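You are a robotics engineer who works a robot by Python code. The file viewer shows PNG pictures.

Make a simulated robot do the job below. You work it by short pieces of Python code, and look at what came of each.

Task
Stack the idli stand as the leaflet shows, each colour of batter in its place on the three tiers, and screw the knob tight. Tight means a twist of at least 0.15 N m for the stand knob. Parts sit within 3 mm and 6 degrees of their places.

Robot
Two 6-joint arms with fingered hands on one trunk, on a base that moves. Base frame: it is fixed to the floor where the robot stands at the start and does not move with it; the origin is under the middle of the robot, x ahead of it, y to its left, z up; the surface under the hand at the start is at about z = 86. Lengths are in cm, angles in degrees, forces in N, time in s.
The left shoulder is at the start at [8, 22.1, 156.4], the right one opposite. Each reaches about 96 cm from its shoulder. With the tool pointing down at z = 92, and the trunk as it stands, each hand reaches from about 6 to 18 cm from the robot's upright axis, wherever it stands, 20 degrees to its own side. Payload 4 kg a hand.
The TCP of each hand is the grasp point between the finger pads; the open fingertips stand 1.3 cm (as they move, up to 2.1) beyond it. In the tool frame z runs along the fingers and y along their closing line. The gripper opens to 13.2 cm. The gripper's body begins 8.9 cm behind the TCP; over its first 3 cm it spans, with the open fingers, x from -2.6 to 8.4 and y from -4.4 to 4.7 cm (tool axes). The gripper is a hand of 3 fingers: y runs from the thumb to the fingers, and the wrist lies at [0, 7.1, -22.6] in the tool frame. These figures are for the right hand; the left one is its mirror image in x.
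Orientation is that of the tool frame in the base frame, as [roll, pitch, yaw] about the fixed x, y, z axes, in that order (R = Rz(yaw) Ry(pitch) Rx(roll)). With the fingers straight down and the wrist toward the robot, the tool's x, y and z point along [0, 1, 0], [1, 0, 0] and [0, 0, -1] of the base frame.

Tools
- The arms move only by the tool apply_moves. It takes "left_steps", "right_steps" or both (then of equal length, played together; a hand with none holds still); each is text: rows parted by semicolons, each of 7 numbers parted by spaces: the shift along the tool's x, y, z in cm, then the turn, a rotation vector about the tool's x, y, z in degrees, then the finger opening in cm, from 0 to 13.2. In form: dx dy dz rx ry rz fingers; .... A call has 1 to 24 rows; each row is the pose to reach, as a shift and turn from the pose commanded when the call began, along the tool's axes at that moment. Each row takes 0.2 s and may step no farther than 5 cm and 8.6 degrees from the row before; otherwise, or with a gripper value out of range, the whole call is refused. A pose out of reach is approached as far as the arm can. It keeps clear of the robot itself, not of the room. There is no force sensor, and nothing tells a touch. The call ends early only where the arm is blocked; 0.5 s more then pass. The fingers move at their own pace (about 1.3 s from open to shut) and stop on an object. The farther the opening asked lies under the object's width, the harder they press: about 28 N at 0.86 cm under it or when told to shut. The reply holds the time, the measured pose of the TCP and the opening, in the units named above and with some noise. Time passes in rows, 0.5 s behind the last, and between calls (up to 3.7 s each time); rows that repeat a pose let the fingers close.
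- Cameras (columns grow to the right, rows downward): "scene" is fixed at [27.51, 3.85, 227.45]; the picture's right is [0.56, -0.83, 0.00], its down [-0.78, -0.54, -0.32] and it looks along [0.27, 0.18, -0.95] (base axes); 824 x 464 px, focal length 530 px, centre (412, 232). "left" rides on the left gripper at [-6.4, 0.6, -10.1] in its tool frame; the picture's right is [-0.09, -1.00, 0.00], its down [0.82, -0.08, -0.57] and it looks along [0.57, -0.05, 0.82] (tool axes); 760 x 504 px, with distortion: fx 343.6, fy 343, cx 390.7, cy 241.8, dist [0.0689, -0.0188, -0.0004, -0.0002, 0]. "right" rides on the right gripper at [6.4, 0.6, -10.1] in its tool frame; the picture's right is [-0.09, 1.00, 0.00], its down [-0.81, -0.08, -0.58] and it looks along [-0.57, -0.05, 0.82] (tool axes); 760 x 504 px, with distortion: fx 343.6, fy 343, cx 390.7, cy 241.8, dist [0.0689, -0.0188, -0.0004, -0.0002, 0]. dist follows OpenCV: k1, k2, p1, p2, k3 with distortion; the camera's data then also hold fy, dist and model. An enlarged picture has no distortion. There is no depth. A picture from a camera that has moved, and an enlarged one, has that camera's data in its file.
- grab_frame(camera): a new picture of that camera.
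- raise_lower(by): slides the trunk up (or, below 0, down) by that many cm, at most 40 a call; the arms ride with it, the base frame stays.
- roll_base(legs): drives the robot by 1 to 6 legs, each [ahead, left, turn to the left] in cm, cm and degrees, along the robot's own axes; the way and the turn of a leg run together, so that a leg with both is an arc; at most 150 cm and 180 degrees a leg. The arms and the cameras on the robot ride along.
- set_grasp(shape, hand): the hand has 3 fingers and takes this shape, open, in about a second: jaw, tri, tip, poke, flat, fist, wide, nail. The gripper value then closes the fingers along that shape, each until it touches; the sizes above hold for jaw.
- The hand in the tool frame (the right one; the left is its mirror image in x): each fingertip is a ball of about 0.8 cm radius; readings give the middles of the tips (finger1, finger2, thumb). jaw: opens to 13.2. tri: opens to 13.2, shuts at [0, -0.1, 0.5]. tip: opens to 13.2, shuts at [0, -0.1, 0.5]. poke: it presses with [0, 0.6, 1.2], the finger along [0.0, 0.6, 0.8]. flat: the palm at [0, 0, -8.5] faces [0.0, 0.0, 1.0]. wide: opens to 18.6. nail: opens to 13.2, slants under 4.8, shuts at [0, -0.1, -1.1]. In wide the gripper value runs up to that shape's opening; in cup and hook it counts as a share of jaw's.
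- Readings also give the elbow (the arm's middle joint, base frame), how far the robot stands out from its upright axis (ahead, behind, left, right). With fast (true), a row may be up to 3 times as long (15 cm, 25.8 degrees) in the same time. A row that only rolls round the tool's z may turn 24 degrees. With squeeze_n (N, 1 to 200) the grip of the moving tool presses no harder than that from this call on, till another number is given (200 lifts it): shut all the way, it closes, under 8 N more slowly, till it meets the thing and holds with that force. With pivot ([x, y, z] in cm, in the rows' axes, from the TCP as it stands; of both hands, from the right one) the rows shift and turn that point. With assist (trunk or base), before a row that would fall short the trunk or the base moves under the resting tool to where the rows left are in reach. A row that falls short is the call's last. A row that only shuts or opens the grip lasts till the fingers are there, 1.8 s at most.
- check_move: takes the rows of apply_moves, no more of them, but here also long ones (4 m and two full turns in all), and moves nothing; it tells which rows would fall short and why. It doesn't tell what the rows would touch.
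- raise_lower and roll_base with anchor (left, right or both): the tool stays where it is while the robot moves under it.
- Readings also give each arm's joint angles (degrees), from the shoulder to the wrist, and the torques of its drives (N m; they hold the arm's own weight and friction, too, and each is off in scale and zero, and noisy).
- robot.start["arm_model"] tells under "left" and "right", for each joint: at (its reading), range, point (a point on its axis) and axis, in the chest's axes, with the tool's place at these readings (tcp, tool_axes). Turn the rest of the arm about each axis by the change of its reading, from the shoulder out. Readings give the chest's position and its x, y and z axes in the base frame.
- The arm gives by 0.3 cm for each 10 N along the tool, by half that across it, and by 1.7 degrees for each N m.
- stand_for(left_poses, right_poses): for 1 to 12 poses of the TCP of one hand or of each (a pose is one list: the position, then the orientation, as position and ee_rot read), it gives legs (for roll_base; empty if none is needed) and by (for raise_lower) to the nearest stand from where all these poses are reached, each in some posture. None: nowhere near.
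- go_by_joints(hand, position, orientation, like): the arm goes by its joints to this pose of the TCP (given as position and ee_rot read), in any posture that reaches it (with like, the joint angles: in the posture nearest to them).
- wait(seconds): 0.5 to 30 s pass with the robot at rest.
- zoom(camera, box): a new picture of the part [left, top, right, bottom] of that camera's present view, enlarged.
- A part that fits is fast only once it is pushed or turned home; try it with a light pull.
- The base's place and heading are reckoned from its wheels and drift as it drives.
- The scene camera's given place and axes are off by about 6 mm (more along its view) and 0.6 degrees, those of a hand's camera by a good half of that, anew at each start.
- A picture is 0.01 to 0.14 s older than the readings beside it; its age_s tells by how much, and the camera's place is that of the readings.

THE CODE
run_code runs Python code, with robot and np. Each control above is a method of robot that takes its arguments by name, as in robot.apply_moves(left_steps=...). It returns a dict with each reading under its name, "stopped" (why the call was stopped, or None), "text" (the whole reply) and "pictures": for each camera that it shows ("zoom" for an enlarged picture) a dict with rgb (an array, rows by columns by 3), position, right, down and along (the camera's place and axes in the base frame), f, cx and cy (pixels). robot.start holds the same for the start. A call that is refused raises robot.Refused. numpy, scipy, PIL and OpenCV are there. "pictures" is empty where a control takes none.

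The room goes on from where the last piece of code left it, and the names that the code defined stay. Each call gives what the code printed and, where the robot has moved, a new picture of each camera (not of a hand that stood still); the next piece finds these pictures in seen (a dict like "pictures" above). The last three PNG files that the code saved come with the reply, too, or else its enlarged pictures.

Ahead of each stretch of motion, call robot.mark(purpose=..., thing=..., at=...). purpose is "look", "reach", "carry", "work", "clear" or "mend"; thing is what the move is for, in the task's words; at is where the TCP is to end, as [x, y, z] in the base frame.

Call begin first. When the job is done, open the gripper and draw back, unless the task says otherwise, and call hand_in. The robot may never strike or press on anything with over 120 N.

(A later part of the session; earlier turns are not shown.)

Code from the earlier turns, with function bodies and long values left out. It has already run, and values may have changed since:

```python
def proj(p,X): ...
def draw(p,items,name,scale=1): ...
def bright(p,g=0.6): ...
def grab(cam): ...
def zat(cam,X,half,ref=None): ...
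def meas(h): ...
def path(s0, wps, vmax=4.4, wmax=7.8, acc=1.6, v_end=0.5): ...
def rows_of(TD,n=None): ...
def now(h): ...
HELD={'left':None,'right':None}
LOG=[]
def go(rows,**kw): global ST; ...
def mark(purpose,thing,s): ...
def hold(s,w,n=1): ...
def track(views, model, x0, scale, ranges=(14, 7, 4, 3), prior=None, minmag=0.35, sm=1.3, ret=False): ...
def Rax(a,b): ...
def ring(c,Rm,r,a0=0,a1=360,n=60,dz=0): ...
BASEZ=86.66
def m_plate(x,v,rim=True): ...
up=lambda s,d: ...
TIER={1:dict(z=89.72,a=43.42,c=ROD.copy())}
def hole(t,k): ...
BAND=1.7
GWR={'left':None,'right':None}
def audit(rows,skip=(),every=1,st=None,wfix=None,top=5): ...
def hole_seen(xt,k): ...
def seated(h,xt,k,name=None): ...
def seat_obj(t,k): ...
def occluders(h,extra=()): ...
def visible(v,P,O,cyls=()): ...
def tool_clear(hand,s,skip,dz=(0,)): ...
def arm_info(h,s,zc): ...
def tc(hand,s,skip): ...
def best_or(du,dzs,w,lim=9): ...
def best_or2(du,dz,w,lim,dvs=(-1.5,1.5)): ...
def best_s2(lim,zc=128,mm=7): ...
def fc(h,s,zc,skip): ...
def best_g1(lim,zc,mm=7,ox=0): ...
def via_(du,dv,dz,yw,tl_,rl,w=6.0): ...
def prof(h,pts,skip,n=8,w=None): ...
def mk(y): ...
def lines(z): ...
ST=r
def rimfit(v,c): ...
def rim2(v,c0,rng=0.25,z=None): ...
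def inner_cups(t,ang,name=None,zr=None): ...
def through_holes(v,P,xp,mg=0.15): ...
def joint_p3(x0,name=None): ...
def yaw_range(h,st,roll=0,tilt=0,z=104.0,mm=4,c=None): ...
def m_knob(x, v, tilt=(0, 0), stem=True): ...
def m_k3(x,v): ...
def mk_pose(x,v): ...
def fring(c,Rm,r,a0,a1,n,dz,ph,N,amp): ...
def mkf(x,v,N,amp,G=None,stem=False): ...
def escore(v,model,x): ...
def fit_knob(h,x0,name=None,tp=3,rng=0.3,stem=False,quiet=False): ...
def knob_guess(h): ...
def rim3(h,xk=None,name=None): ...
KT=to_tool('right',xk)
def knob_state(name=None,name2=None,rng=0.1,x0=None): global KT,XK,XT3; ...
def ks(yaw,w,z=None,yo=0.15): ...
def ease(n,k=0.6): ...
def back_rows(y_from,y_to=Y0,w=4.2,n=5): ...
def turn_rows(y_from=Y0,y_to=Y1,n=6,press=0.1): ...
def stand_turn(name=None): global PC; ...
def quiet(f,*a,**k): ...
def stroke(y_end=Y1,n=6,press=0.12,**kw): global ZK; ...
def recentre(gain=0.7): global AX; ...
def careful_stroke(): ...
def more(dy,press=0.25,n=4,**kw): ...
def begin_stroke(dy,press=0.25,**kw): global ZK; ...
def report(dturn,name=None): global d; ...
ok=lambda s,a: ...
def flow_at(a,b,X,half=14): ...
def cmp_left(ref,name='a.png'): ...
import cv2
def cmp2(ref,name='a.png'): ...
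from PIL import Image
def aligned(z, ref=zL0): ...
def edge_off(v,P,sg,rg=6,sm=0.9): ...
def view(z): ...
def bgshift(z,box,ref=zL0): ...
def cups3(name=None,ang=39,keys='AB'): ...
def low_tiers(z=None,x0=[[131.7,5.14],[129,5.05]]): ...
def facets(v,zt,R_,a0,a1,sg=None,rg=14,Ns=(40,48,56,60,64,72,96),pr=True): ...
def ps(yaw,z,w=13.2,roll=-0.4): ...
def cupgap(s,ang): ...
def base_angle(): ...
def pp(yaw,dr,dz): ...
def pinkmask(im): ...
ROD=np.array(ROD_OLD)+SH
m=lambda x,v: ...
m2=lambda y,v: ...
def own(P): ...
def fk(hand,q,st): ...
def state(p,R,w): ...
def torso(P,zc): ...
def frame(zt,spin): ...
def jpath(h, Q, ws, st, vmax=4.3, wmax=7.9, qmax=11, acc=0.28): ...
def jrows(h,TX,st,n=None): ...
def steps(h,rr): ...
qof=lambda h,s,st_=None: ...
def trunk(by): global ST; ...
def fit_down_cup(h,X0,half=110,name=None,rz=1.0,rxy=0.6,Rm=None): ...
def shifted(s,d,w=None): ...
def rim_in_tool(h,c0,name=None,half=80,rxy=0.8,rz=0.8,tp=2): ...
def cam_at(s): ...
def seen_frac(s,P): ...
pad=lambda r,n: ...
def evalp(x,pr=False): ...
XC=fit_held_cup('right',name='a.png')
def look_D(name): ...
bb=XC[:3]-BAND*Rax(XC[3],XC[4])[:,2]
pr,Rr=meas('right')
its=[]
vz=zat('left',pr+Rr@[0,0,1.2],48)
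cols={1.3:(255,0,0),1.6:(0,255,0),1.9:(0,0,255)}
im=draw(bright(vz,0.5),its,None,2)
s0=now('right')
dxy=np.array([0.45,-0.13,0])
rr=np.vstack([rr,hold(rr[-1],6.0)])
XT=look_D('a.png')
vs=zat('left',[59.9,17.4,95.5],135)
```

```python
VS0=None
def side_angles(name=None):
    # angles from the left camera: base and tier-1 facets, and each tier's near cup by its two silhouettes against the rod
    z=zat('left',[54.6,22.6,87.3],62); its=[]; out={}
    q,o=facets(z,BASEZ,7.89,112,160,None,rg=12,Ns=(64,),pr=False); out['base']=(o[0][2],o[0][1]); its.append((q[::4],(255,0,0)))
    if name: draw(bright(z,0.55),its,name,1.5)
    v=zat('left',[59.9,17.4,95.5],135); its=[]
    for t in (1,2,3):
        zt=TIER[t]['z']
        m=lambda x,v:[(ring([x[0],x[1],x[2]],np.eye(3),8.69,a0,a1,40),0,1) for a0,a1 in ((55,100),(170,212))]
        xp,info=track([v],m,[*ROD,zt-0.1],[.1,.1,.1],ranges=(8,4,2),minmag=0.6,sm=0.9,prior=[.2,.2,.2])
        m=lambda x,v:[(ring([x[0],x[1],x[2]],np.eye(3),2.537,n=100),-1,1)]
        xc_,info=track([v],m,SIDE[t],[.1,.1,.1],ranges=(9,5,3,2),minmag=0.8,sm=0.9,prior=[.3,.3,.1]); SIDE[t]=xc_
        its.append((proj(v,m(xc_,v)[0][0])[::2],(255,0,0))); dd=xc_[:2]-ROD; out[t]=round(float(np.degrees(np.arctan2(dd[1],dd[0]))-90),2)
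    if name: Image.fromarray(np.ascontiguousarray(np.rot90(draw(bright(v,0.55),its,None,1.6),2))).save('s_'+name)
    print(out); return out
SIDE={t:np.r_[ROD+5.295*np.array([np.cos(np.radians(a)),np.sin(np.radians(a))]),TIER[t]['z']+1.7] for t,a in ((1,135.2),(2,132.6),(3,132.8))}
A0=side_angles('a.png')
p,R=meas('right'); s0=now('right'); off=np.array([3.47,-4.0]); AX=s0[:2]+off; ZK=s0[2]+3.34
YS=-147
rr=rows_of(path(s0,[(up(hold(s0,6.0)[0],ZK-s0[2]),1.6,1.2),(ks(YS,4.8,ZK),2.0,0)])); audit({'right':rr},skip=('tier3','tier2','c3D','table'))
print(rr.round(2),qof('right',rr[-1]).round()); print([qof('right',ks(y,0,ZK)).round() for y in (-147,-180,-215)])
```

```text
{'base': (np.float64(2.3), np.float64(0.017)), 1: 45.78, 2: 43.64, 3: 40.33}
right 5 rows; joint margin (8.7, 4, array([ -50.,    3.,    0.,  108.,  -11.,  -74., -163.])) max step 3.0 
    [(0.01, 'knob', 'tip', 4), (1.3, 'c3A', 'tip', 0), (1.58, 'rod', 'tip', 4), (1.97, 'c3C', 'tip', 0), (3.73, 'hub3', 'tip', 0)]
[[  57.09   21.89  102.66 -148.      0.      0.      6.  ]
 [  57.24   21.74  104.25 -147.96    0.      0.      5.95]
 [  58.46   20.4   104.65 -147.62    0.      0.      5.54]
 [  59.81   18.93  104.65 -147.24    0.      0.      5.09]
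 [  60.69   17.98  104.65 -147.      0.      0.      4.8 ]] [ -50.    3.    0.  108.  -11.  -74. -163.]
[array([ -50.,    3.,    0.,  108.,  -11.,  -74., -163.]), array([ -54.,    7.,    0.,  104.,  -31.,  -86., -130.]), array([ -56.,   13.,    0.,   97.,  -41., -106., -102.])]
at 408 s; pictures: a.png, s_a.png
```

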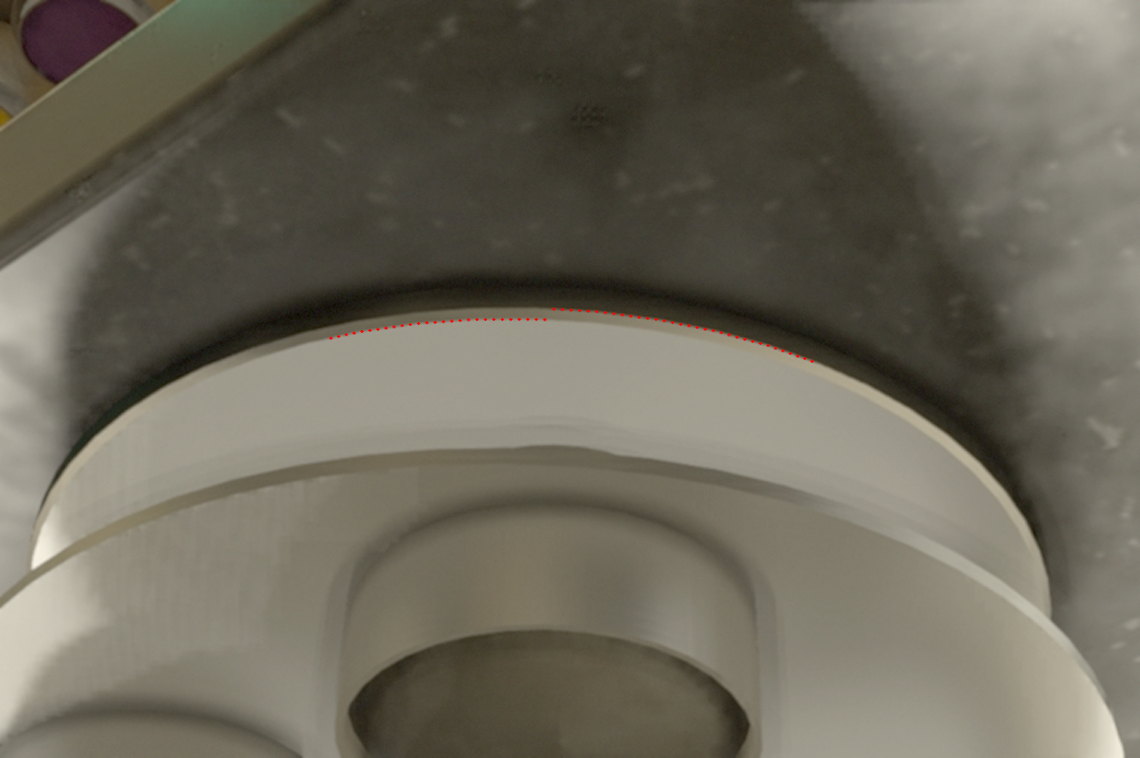

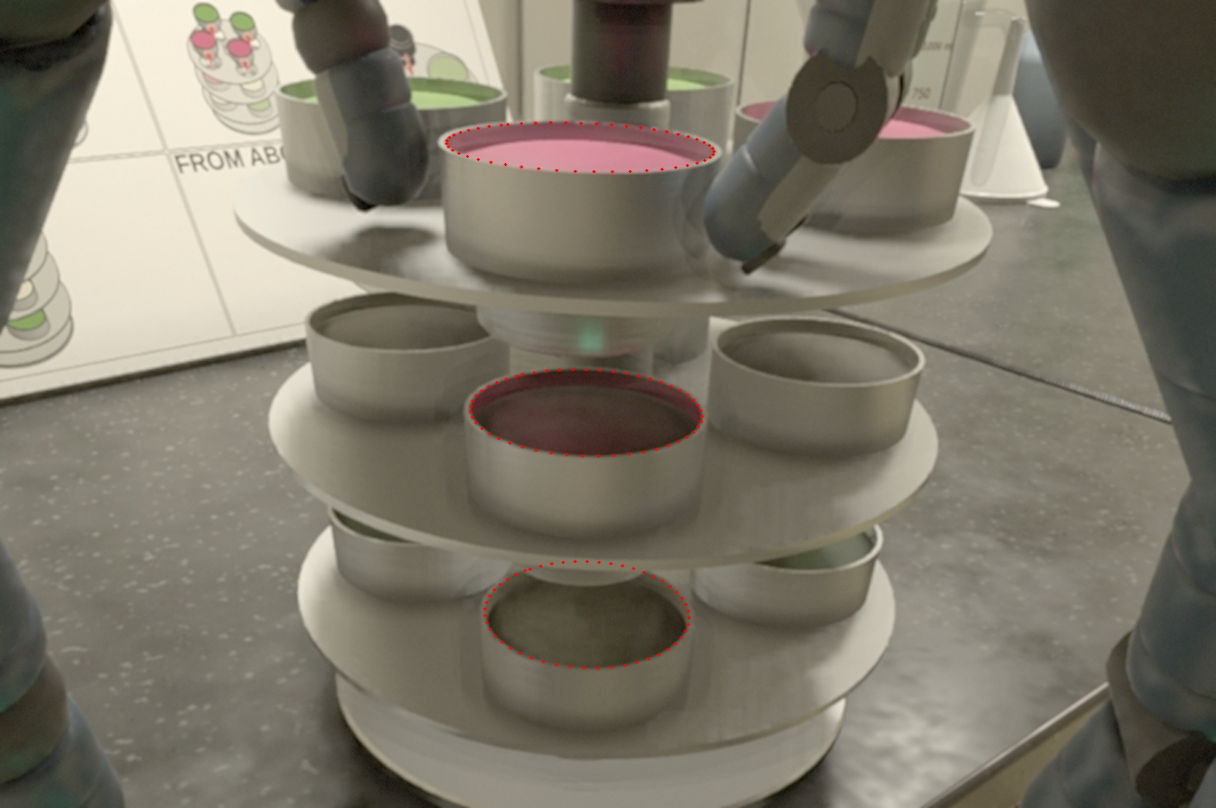

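```python
def base_phase(name=None):
    z=zat('left',[54.6,22.6,87.3],62); zz=dict(z); zz['rgb']=255*(np.minimum(z['rgb'].astype(float),62)/62)**0.8
    q,o=facets(zz,BASEZ,8.02,105,160,1,rg=9,Ns=(64,),pr=False)
    if name: draw(bright(z,0.55),[(q[::3],(255,0,0))],name,1.5)
    return float(o[0][2]),float(o[0][1])
print(base_phase('b.png'),base_phase())
rr=np.vstack([rr[:1]*0+up(hold(s0,6.0)[0],0.9),rr]); rr[1,2]=103.3; rr[2,:3]=[57.3,21.67,104.4]
mark('reach','knob',rr[-1]); r=go({'right':rr})
p,R=meas('right'); d=knob_state('a.png',None,0.4,x0=np.r_[p+R@[0,0.1,-0.47],0,0,0]); print(ST['right_joint torques'])
```

```text
(4.45, 0.0016) (4.35, 0.0016)
right t 409.6 at [ 60.181  17.582 104.566] [-147.127    0.042    0.092] err [-0.506 -0.394 -0.088] [ 0.015 -0.1   -0.127] grip 4.83 [[1.25, 3.16, 0.44], [-1.16, 3.25, 0.55], [0.01, -3.18, 0.41]] chest 155.6
knob [ 60.016  17.427 105.057  -0.02   -0.014  18.199] rms 0.31 340 in tool (array([ 0.041,  0.222, -0.491]), array([ 0.   , -0.002, -1.   ])) phase in tool 7.8 sd [0.   0.   0.01 0.06 0.09 0.12]
plate [60.066 17.412 99.62   0.021 -0.193] shift [0.116 0.022 0.02 ] sd [0.007 0.009 0.01 ] 230
bottom - stud axis [-0.061 -0.006] over plate 1.947 | torques [-1.24, 11.48, -0.28, 9.87, -0.1, 0.52, 0.25] q [-49.5, 2.6, 0.0, 108.5, -11.4, -72.6, -163.4]
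[-1.24, 11.48, -0.28, 9.87, -0.1, 0.52, 0.25]
at 410 s; pictures: scene, right, b.png, a.png
```

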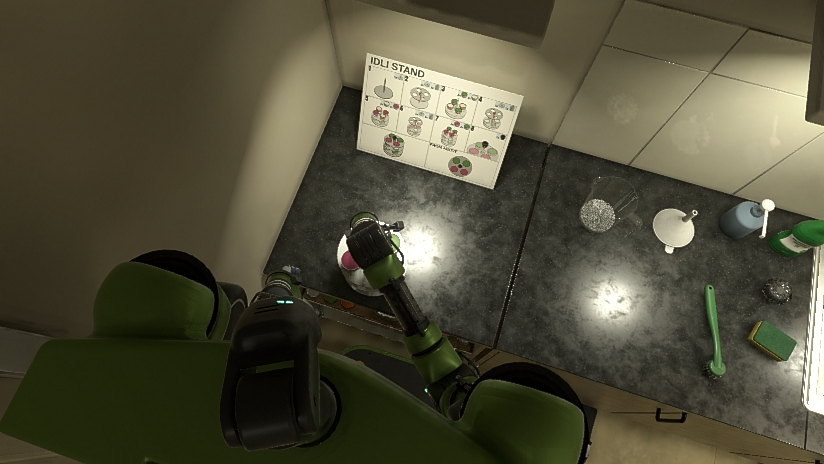

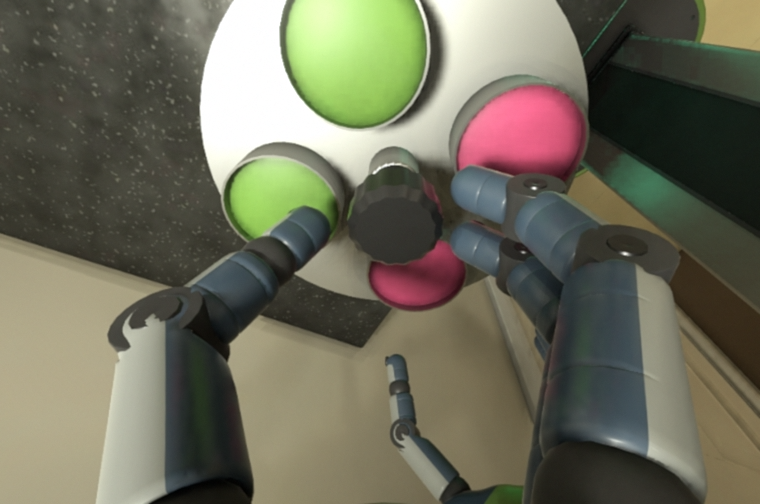

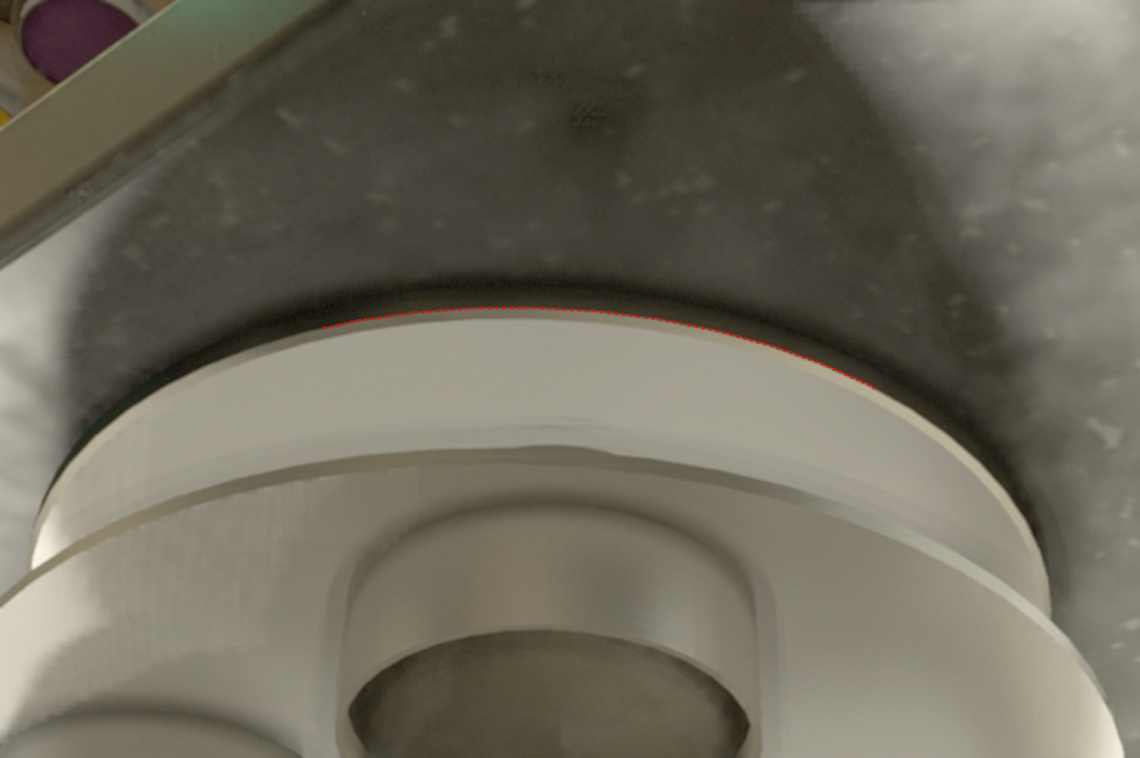

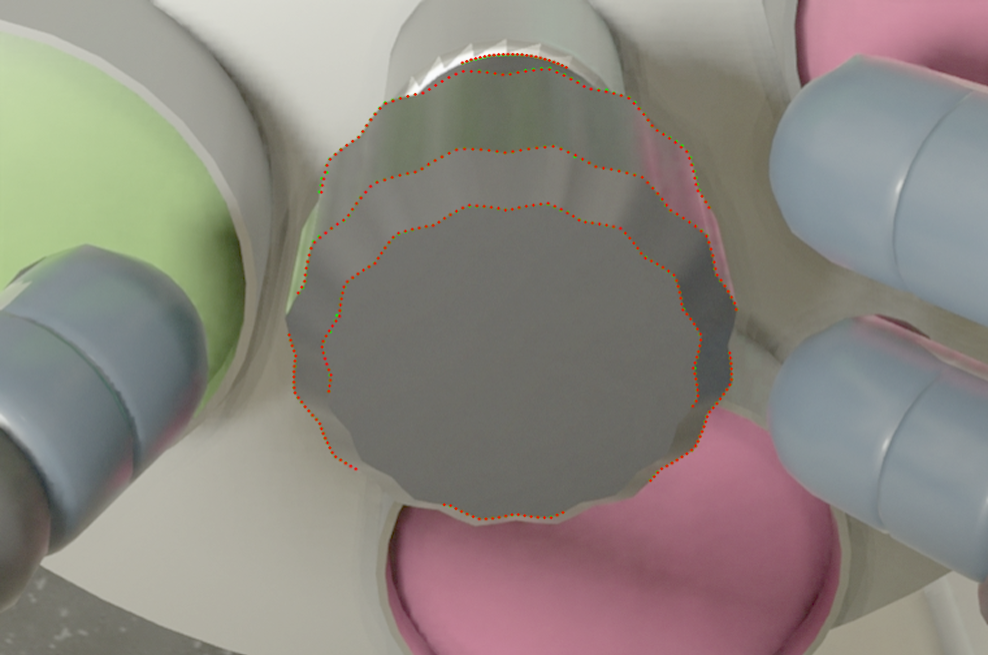

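```python
recentre(0.7); TOT=[0]
def krep(dturn):
    ph=XK[5]; d=quiet(knob_state,None,None,0.2); lag=((XK[5]-ph+dturn)+11.25)%22.5-11.25; TOT.append(TOT[-1]+dturn)
    A=quiet(side_angles); b=base_phase()
    print(f"t {ST['t']} total {TOT[-1]:.0f} lag {lag:.1f} height {d[2]:.3f} J7 {ST['right_joint torques'][6]} yaw err {LOG[-1][3][2]:.2f} in tool {KT[0].round(2)} grip {ST['right_grip_width']}",'tiers',[round(A[t]-A0[t],2) for t in (1,2,3)],'base',b,'centre',XT3[:2].round(2))
def turn(y0,dy,press=0.25,n=4,pre=(),**kw):
    rr=np.array(list(pre)+[ks(y0-dy*f,0,ZK-(press*min(1,3*f) if len(pre) else press)) for f in ease(n,0.25)])
    mark('work','knob',rr[-1]); r=quiet(go,{'right':rr},**kw); assert r['stopped'] is None, r['text']
    krep(dy)
turn(YS,34,pre=[ks(YS,4.8,ZK),ks(YS,0,ZK),ks(YS,0,ZK)][1:],squeeze_n=13)
```

```text
t 412.6 total 34 lag -10.0 height 1.956 J7 0.4 yaw err 0.41 in tool [ 0.18  0.1  -0.66] grip 2.84 tiers [-0.56, -1.24, -2.32] base (4.5, 0.0017) centre [60.11 17.27]
at 413 s; pictures: scene, right, 1983_zoom.png, 1985_zoom.png, 1987_zoom.png
```

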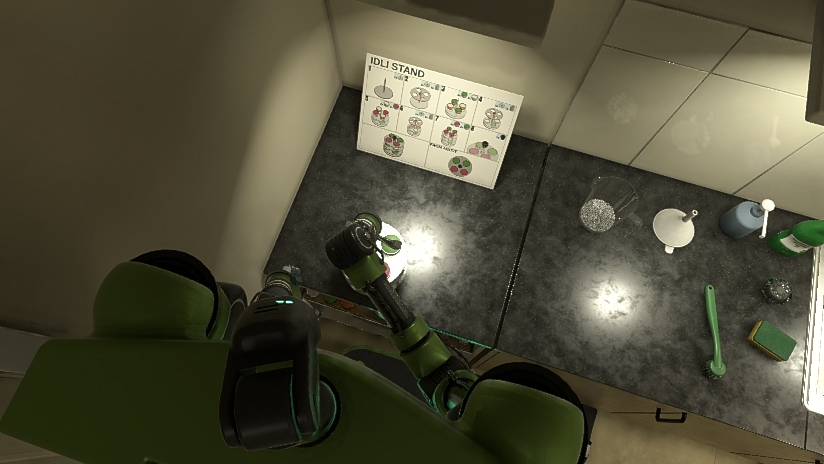

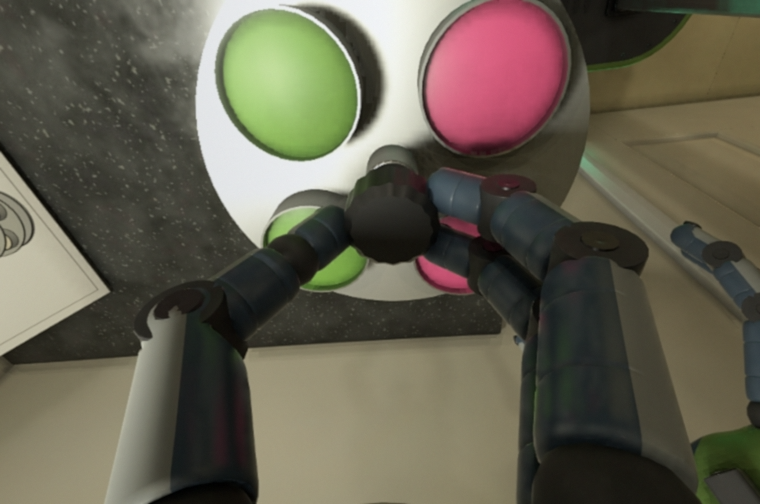

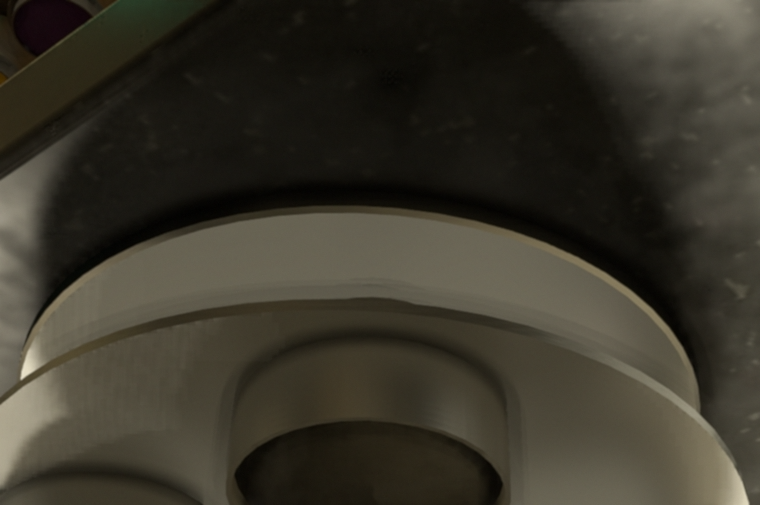

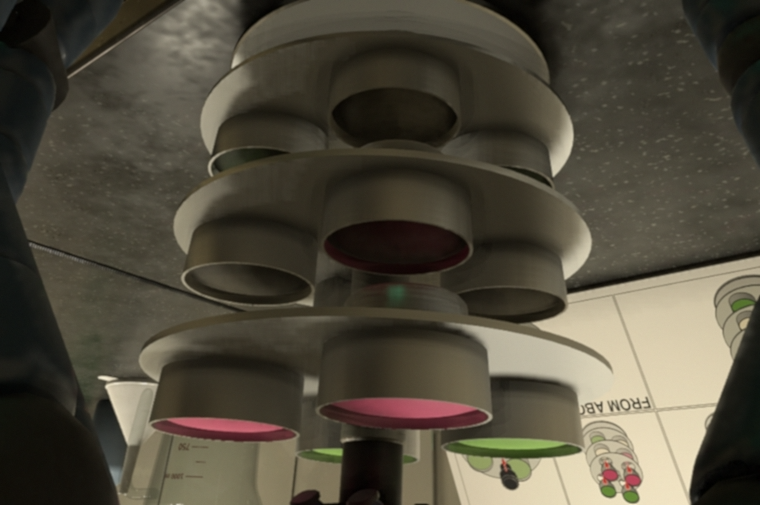

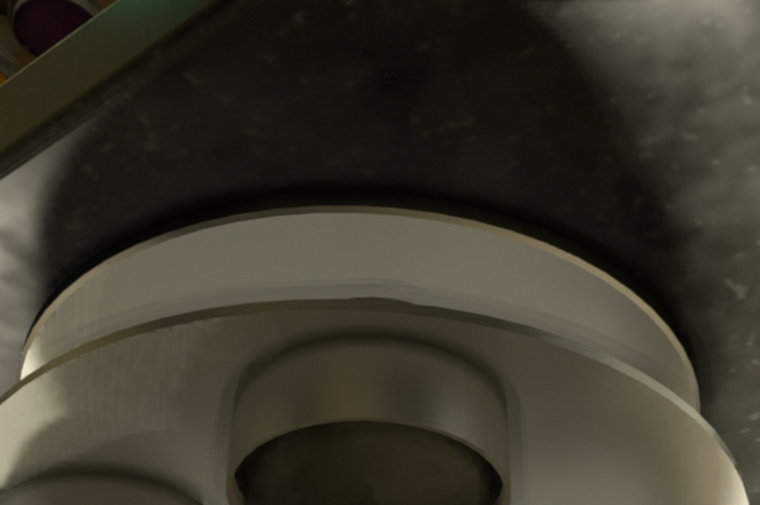

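```python
recentre(0.5)
turn(now('right')[3],33)
```

```text
t 414.0 total 67 lag -3.8 height 1.870 J7 0.01 yaw err 0.52 in tool [ 0.39  0.24 -0.59] grip 2.83 tiers [-0.31, -2.2, -3.59] base (4.5, 0.0013) centre [59.97 17.01]
at 414 s; pictures: scene, right, 2001_zoom.png, 2003_zoom.png, 2005_zoom.png
```

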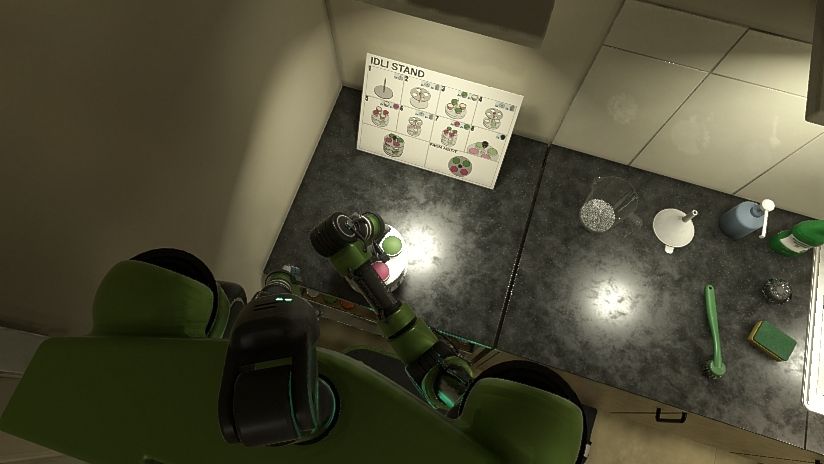

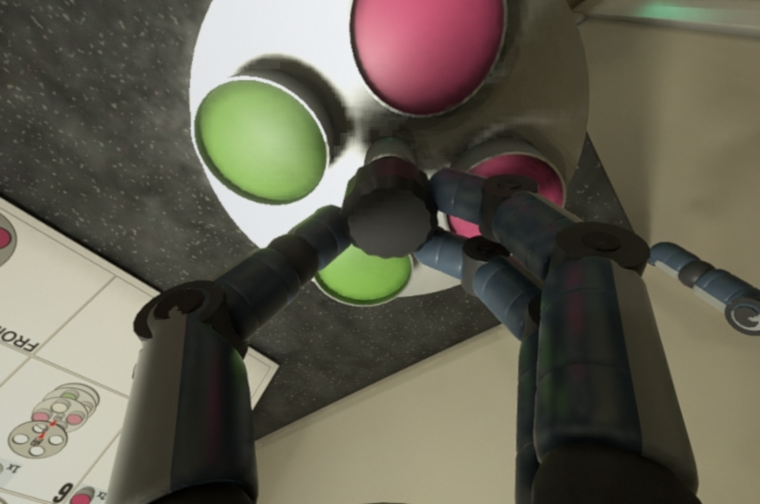

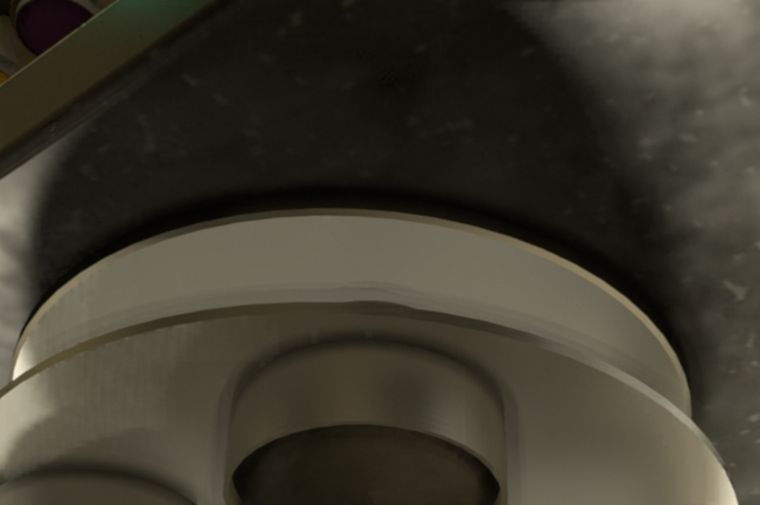

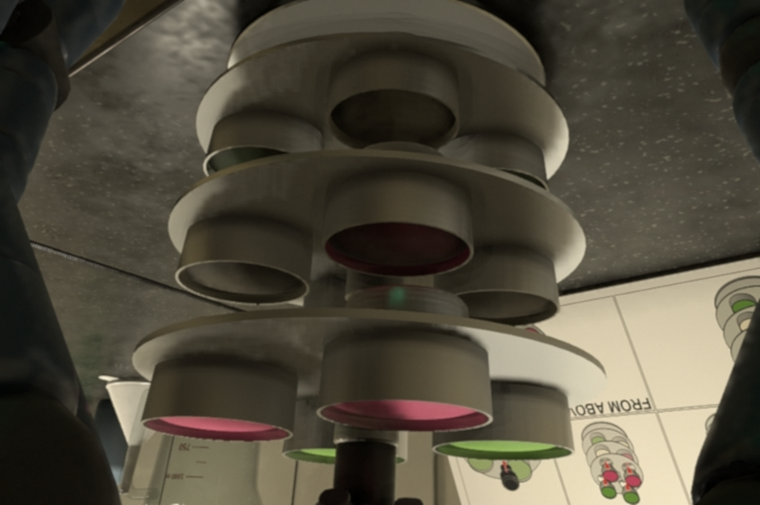

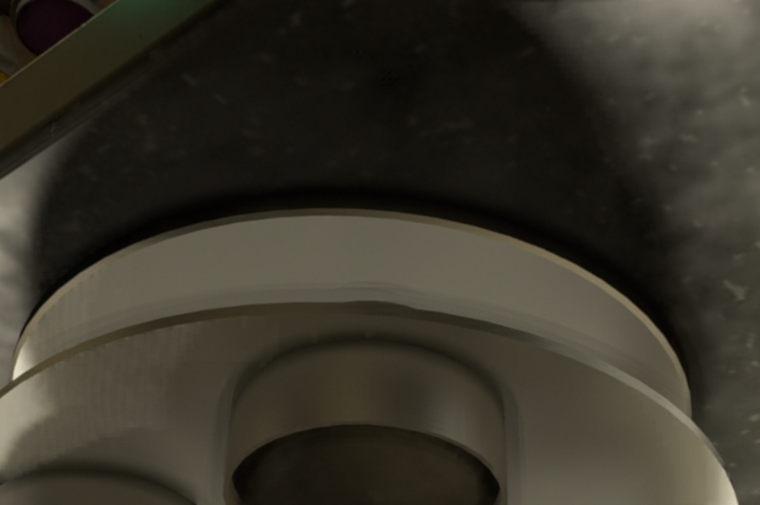

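```python
ph=XK[5]; T_loaded=ST['right_joint torques']; er0=LOG[-1][3].copy(); kt0=KT[0].copy()
s0=now('right'); rr=hold(s0,5.0); mark('clear','knob',rr[-1]); r=quiet(go,{'right':rr})
print(ST['t'],'loaded',T_loaded,'free',ST['right_joint torques'],'rot err',er0.round(2),LOG[-1][3].round(2),LOG[-1][2].round(2))
d=knob_state('a.png','b.png',0.4); print('phase',ph,XK[5],kt0,KT[0])
```

```text
415.3 loaded [-1.6, 11.37, 0.02, 8.02, -0.39, -1.54, 0.01] free [-0.81, 13.57, -0.28, 8.31, -0.37, 0.13, 0.23] rot err [ 0.2  -0.35  0.52] [ 0.24 -0.24  0.04] [-0.7  -0.39 -0.14]
knob [ 59.905  17.052 105.038   0.108  -0.015   1.404] rms 0.33 340 in tool (array([ 0.236, -0.05 , -0.771]), array([-0.004, -0.002, -1.   ])) phase in tool 12.9 sd [0.   0.   0.01 0.07 0.07 0.12]
plate [59.9   17.036 99.603  0.023 -0.174] shift [-0.05  -0.354  0.003] sd [0.009 0.009 0.009] 241
bottom - stud axis [-0.006  0.003] over plate 1.945 | torques [-0.81, 13.57, -0.28, 8.31, -0.37, 0.13, 0.23] q [-55.8, 11.4, 0.0, 97.1, -41.5, -103.8, -101.8]
phase 4.868313043882185 1.4035766985271962 [ 0.392  0.235 -0.586] [ 0.236 -0.05  -0.771]
at 415 s; pictures: scene, right, a.png, b.png
```

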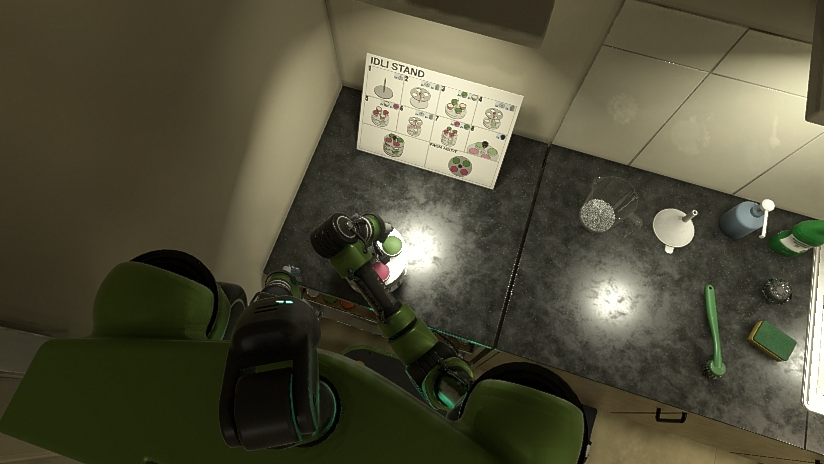

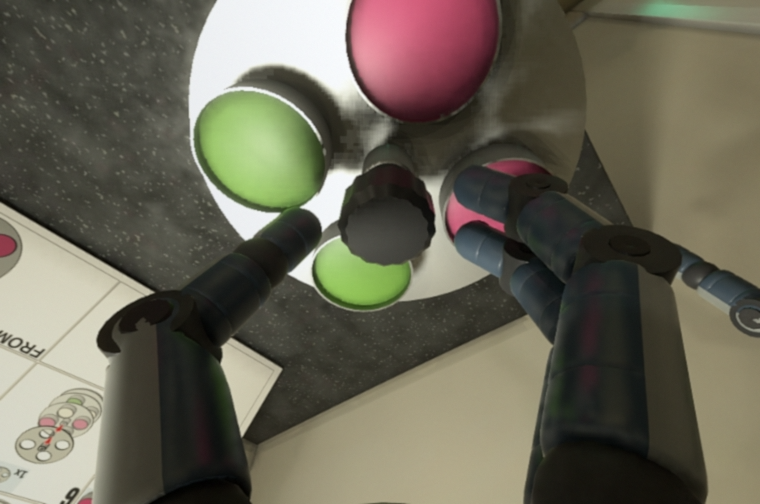

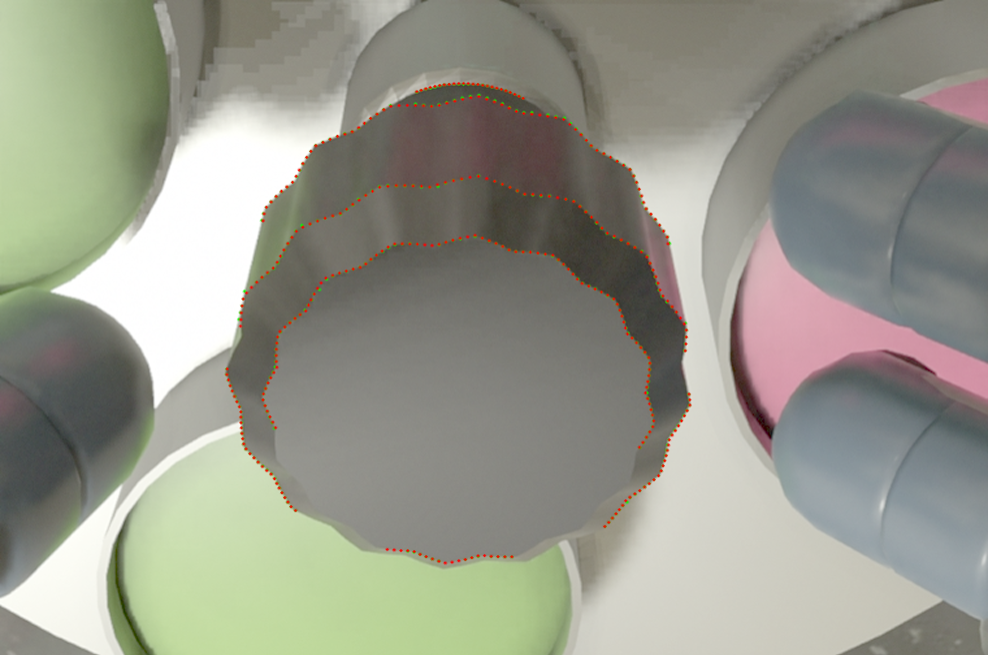

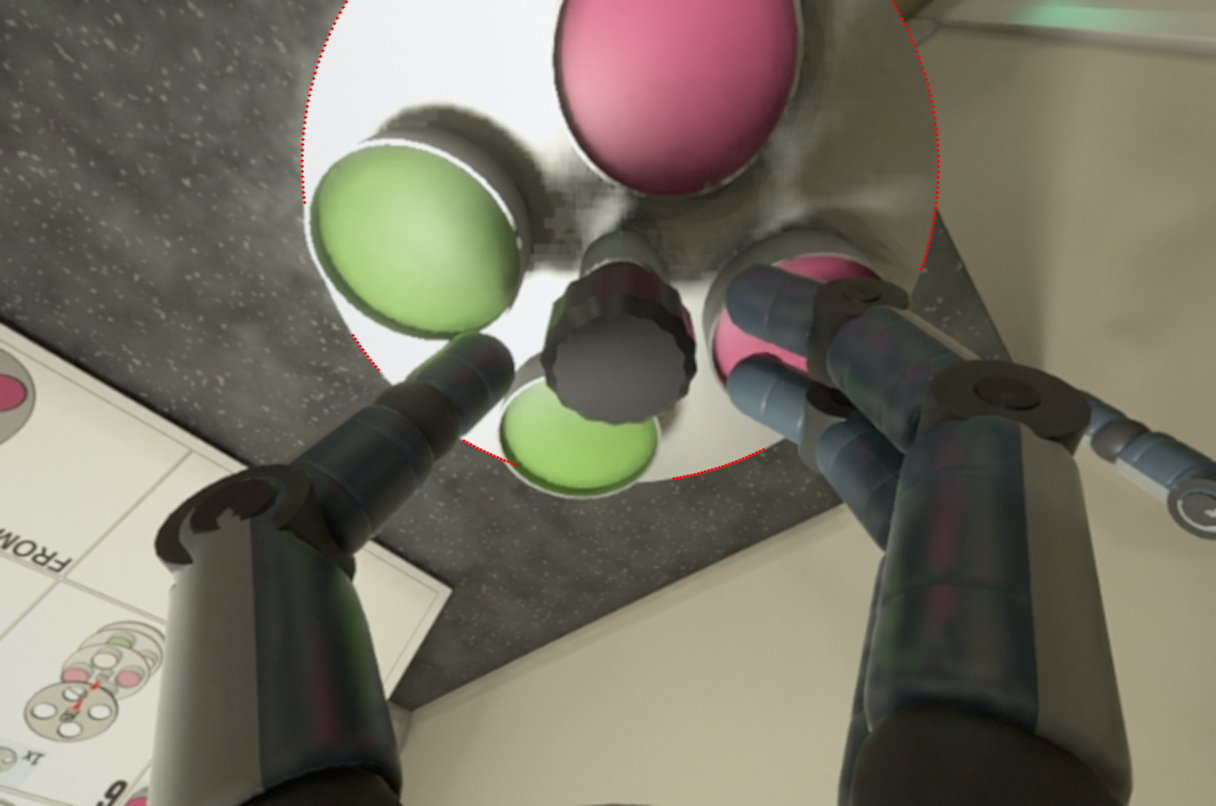

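```python
def poly_ring(c,R_,ph,a0,a1,n):
    A=np.linspace(a0,a1,n); p=5.625; r=R_*np.cos(np.radians(p/2))/np.cos(np.radians((A-ph)%p-p/2)); return np.array(c)+np.c_[r*np.cos(np.radians(A)),r*np.sin(np.radians(A)),np.zeros(n)]
def base_fit(c0,name=None):
    global ROD
    z=zat('left',[54.8,22.4,87.6],66); zz=dict(z); zz['rgb']=255*(np.minimum(z['rgb'].astype(float),75)/75)**0.8
    m=lambda x,v:[(ring([x[0],x[1],x[2]],np.eye(3),7.888,68,200,200),1,1)]
    x,info=track([zz],m,[*c0,86.4],[.1,.1,.1],ranges=(14,7,4,2),minmag=1.5,sm=1.0,prior=[.5,.5,.1])
    keep=ROD.copy(); ROD=x[:2].copy(); q,o=facets(zz,x[2],7.888,100,165,1,rg=4,Ns=(64,),pr=False); ROD=keep
    if name: draw(bright(z,0.55),[(proj(z,m(x,z)[0][0])[::2],(255,0,0))],name,1.5)
    return x,float(o[0][2]),float(o[0][1])
def tier_angles(c0,name=None):
    v=zat('left',[59.9,17.4,95.5],135); its=[]; out={}
    for t in (1,2,3):
        zt=TIER[t]['z']-0.03*t
        m=lambda x,v:[(ring([x[0],x[1],x[2]],np.eye(3),8.69,a0,a1,40),0,1) for a0,a1 in ((45,85),(185,225))]
        xp,info=track([v],m,[*c0,zt-0.1],[.1,.1,.1],ranges=(8,4,2),minmag=0.6,sm=0.9,prior=[.2,.2,.1]); its+=[(proj(v,c[0])[::2],(0,255,0)) for c in m(xp,v)]
        m=lambda x,v:[(ring([x[0],x[1],x[2]],np.eye(3),2.537,n=100),-1,1)]
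        xc_,info=track([v],m,SIDE[t],[.1,.1,.1],ranges=(9,5,3,2),minmag=0.8,sm=0.9,prior=[.3,.3,.1]); SIDE[t]=xc_
        its.append((proj(v,m(xc_,v)[0][0])[::2],(255,0,0))); dd=xc_[:2]-xp[:2]; out[t]=(round(float(np.degrees(np.arctan2(dd[1],dd[0]))-90),2),xp[:2].round(2))
    if name: Image.fromarray(np.ascontiguousarray(np.rot90(draw(bright(v,0.55),its,None,1.6),2))).save(name)
    return out
for k in range(2):
    xb,pb,eb=base_fit([59.85,17.15],'a.png'); print(xb,pb,eb); print(tier_angles(xb[:2],'b.png'))
# the same measure on the picture taken before this stroke
_z=zat; keepS={t:SIDE[t].copy() for t in SIDE}
try:
    zat=lambda *a,**k: vs
    for t,a in ((1,135.8),(2,133.6),(3,130.3)): SIDE[t]=np.r_[ROD+5.295*np.array([np.cos(np.radians(a)),np.sin(np.radians(a))]),TIER[t]['z']+1.7]
    print('before',tier_angles(ROD))
finally: zat=_z; SIDE=keepS
cups3('c.png',38,'BC')
```

```text
[59.521 17.549 86.964] 3.2 0.0016
{1: (43.32, array([59.86, 17.22])), 2: (39.01, array([59.85, 17.23])), 3: (34.21, array([59.83, 17.23]))}
[59.526 17.545 86.959] 3.15 0.0014
{1: (43.32, array([59.86, 17.22])), 2: (39.02, array([59.85, 17.23])), 3: (34.19, array([59.83, 17.23]))}
before {1: (46.03, array([59.96, 17.43])), 2: (43.97, array([59.95, 17.45])), 3: (40.71, array([60.01, 17.39]))}
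B 1 [38.51  5.28  2.68] 0.21 86
B -1 [38.3   5.28  2.54] 0.15 146
C 1 [36.72  5.28  2.52] 0.83 61
C -1 [38.48  5.31  2.55] 0.12 104
at 415 s; pictures: a.png, b.png, c.png
```

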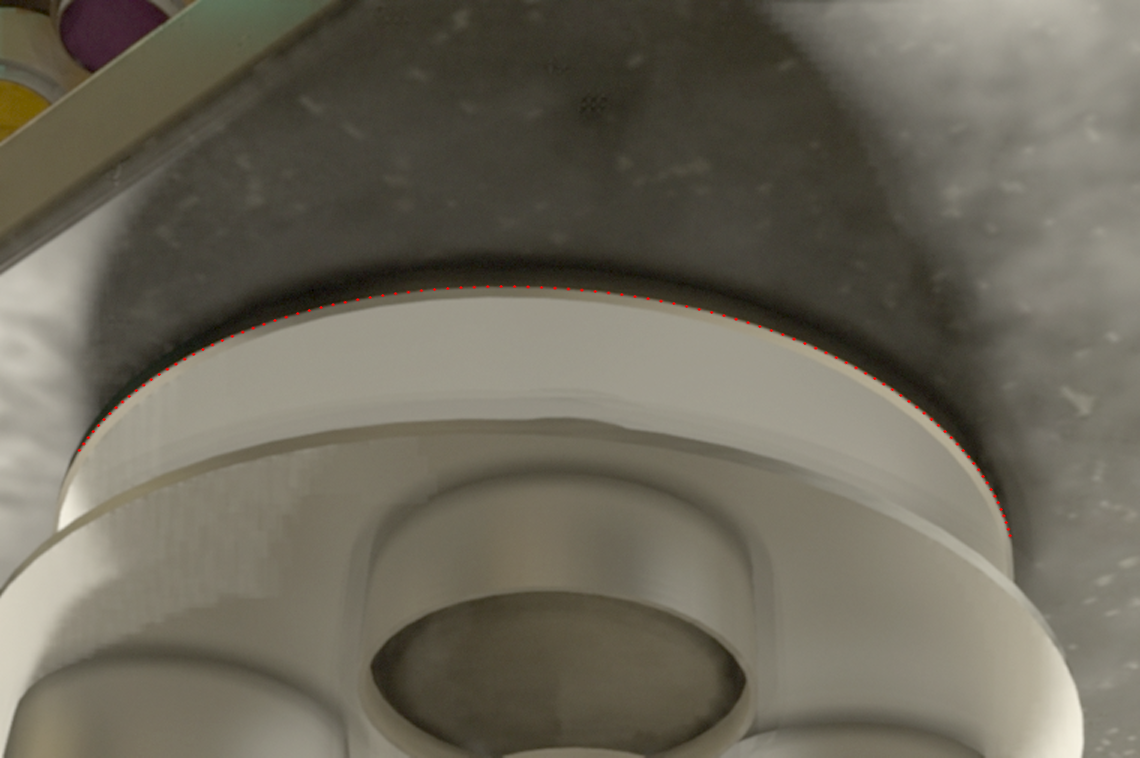

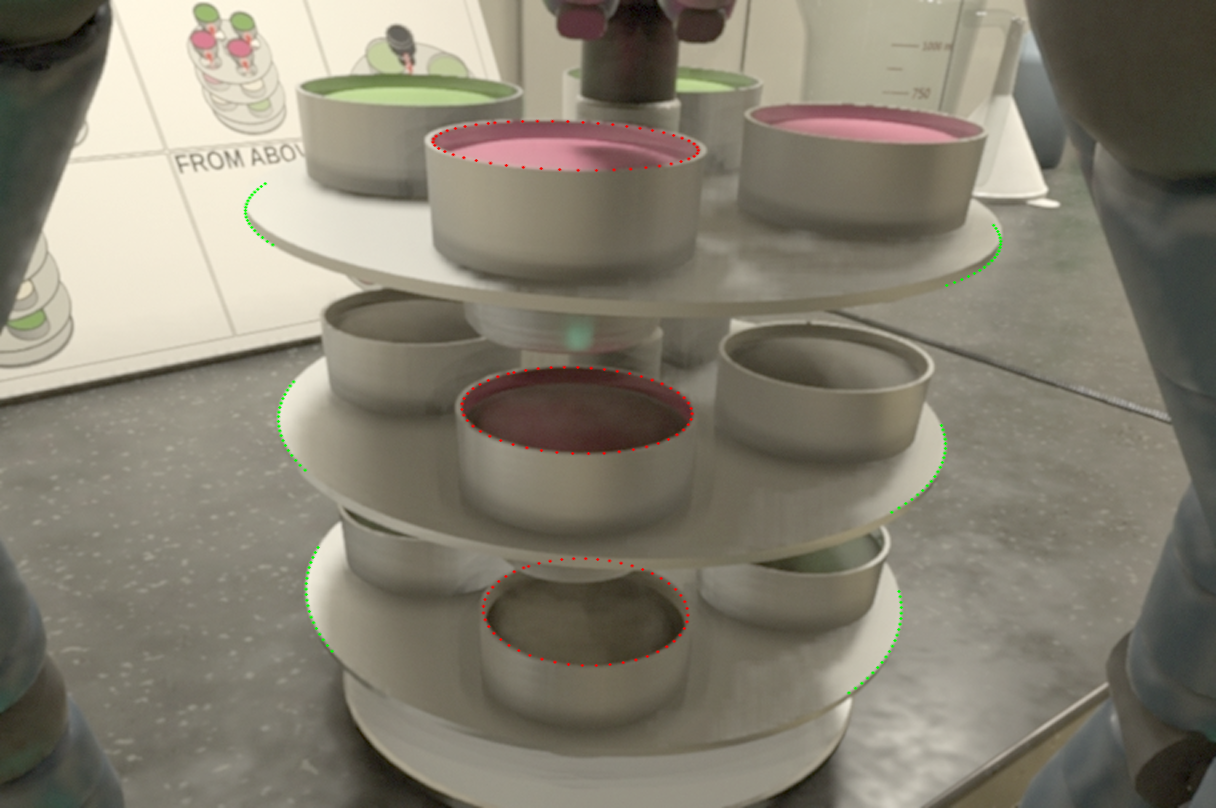

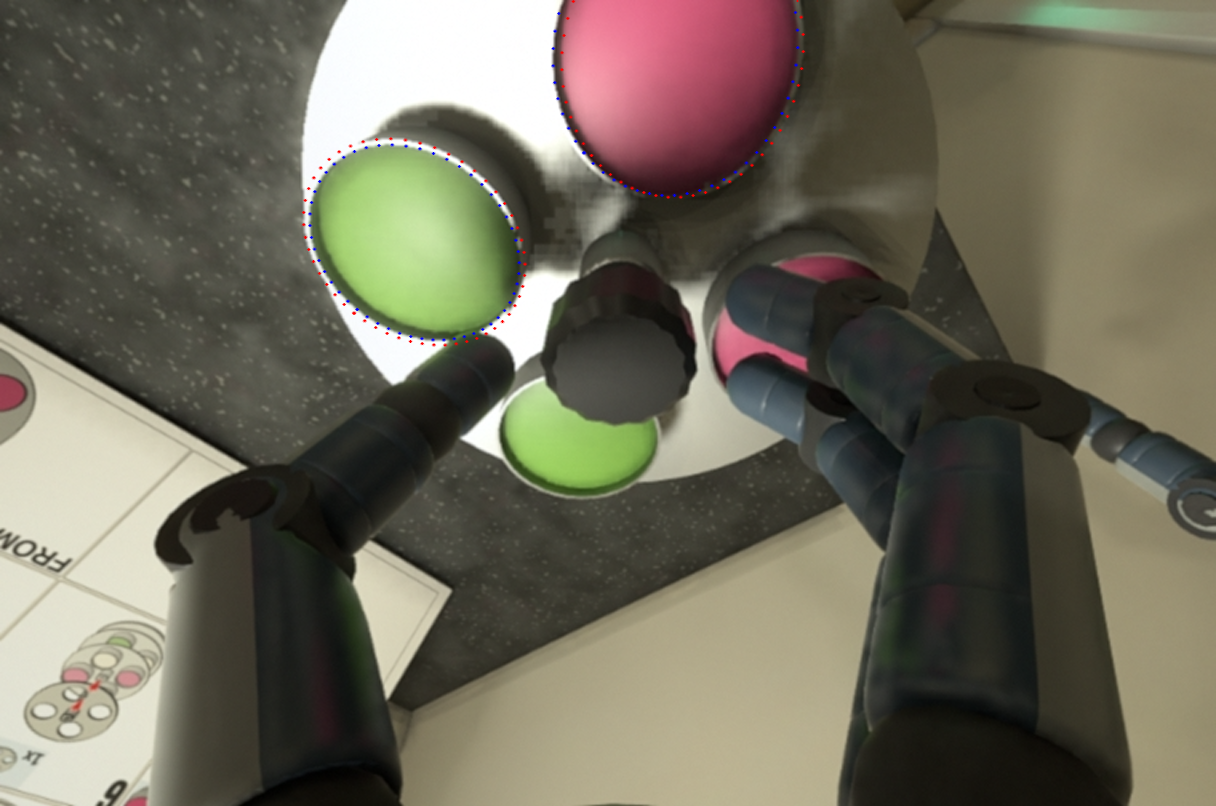

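```python
def ang_rep():
    xb,pb,eb=base_fit([59.85,17.2]); A=tier_angles([59.85,17.22]); B=39.375+pb
    rel={1:A[1][0]-(46.03-45.2)-B,2:A[2][0]-(43.97-42.6)-B,3:A[3][0]+(42.7-40.71)-B}
    print('base',round(B,2),'plates against the base',{t:round(v,1) for t,v in rel.items()},'centre',A[1][1]); return rel
ang_rep()
recentre(1.0); YE=-209
pre=[ks(-211,4.4,ZK),ks(YE,4.0,ZK),ks(YE,0,ZK),ks(YE,0,ZK-0.1),ks(YE,0,ZK-0.2)]
rr=np.array(pre+[ks(YE+5.0*f,0,ZK-0.2) for f in np.linspace(0,1,17)[1:]]); print(steps('right',rr))
ph=XK[5]; mark('work','knob',rr[-1]); r=quiet(go,{'right':rr},squeeze_n=17); assert r['stopped'] is None
d=knob_state(None,None,0.3); print('t',ST['t'],'knob turned',round((XK[5]-ph+11.25)%22.5-11.25,1),LOG[-1][3].round(2),ST['right_grip_width']); rel=ang_rep()
```

```text
base 42.48 plates against the base {1: 0.0, 2: -4.8, 3: -6.0} centre [59.86 17.22]
(np.float64(0.4), np.float64(3.0))
knob [ 59.961  17.039 105.053   0.062  -0.005   4.325] rms 0.34 321 in tool (array([-0.04 ,  0.147, -0.699]), array([-0.004, -0.   , -1.   ])) phase in tool 6.2 sd [0.   0.   0.01 0.06 0.08 0.13]
plate [59.959 17.016 99.61   0.022 -0.18 ] shift [ 0.009 -0.374  0.01 ] sd [0.007 0.008 0.009] 246
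bottom - stud axis [-0.01   0.006] over plate 1.952 | torques [-0.66, 13.25, -0.14, 9.42, -0.66, 0.08, -0.12] q [-55.3, 9.2, 0.0, 100.0, -39.7, -98.3, -109.7]
t 420.6 knob turned 2.9 [ 0.28 -0.11 -0.36] 2.81
base 42.42 plates against the base {1: 1.1, 2: -2.6, 3: -3.3} centre [59.86 17.22]
at 421 s; pictures: scene, right, 2036_zoom.png, 2044_zoom.png, 2046_zoom.png
```

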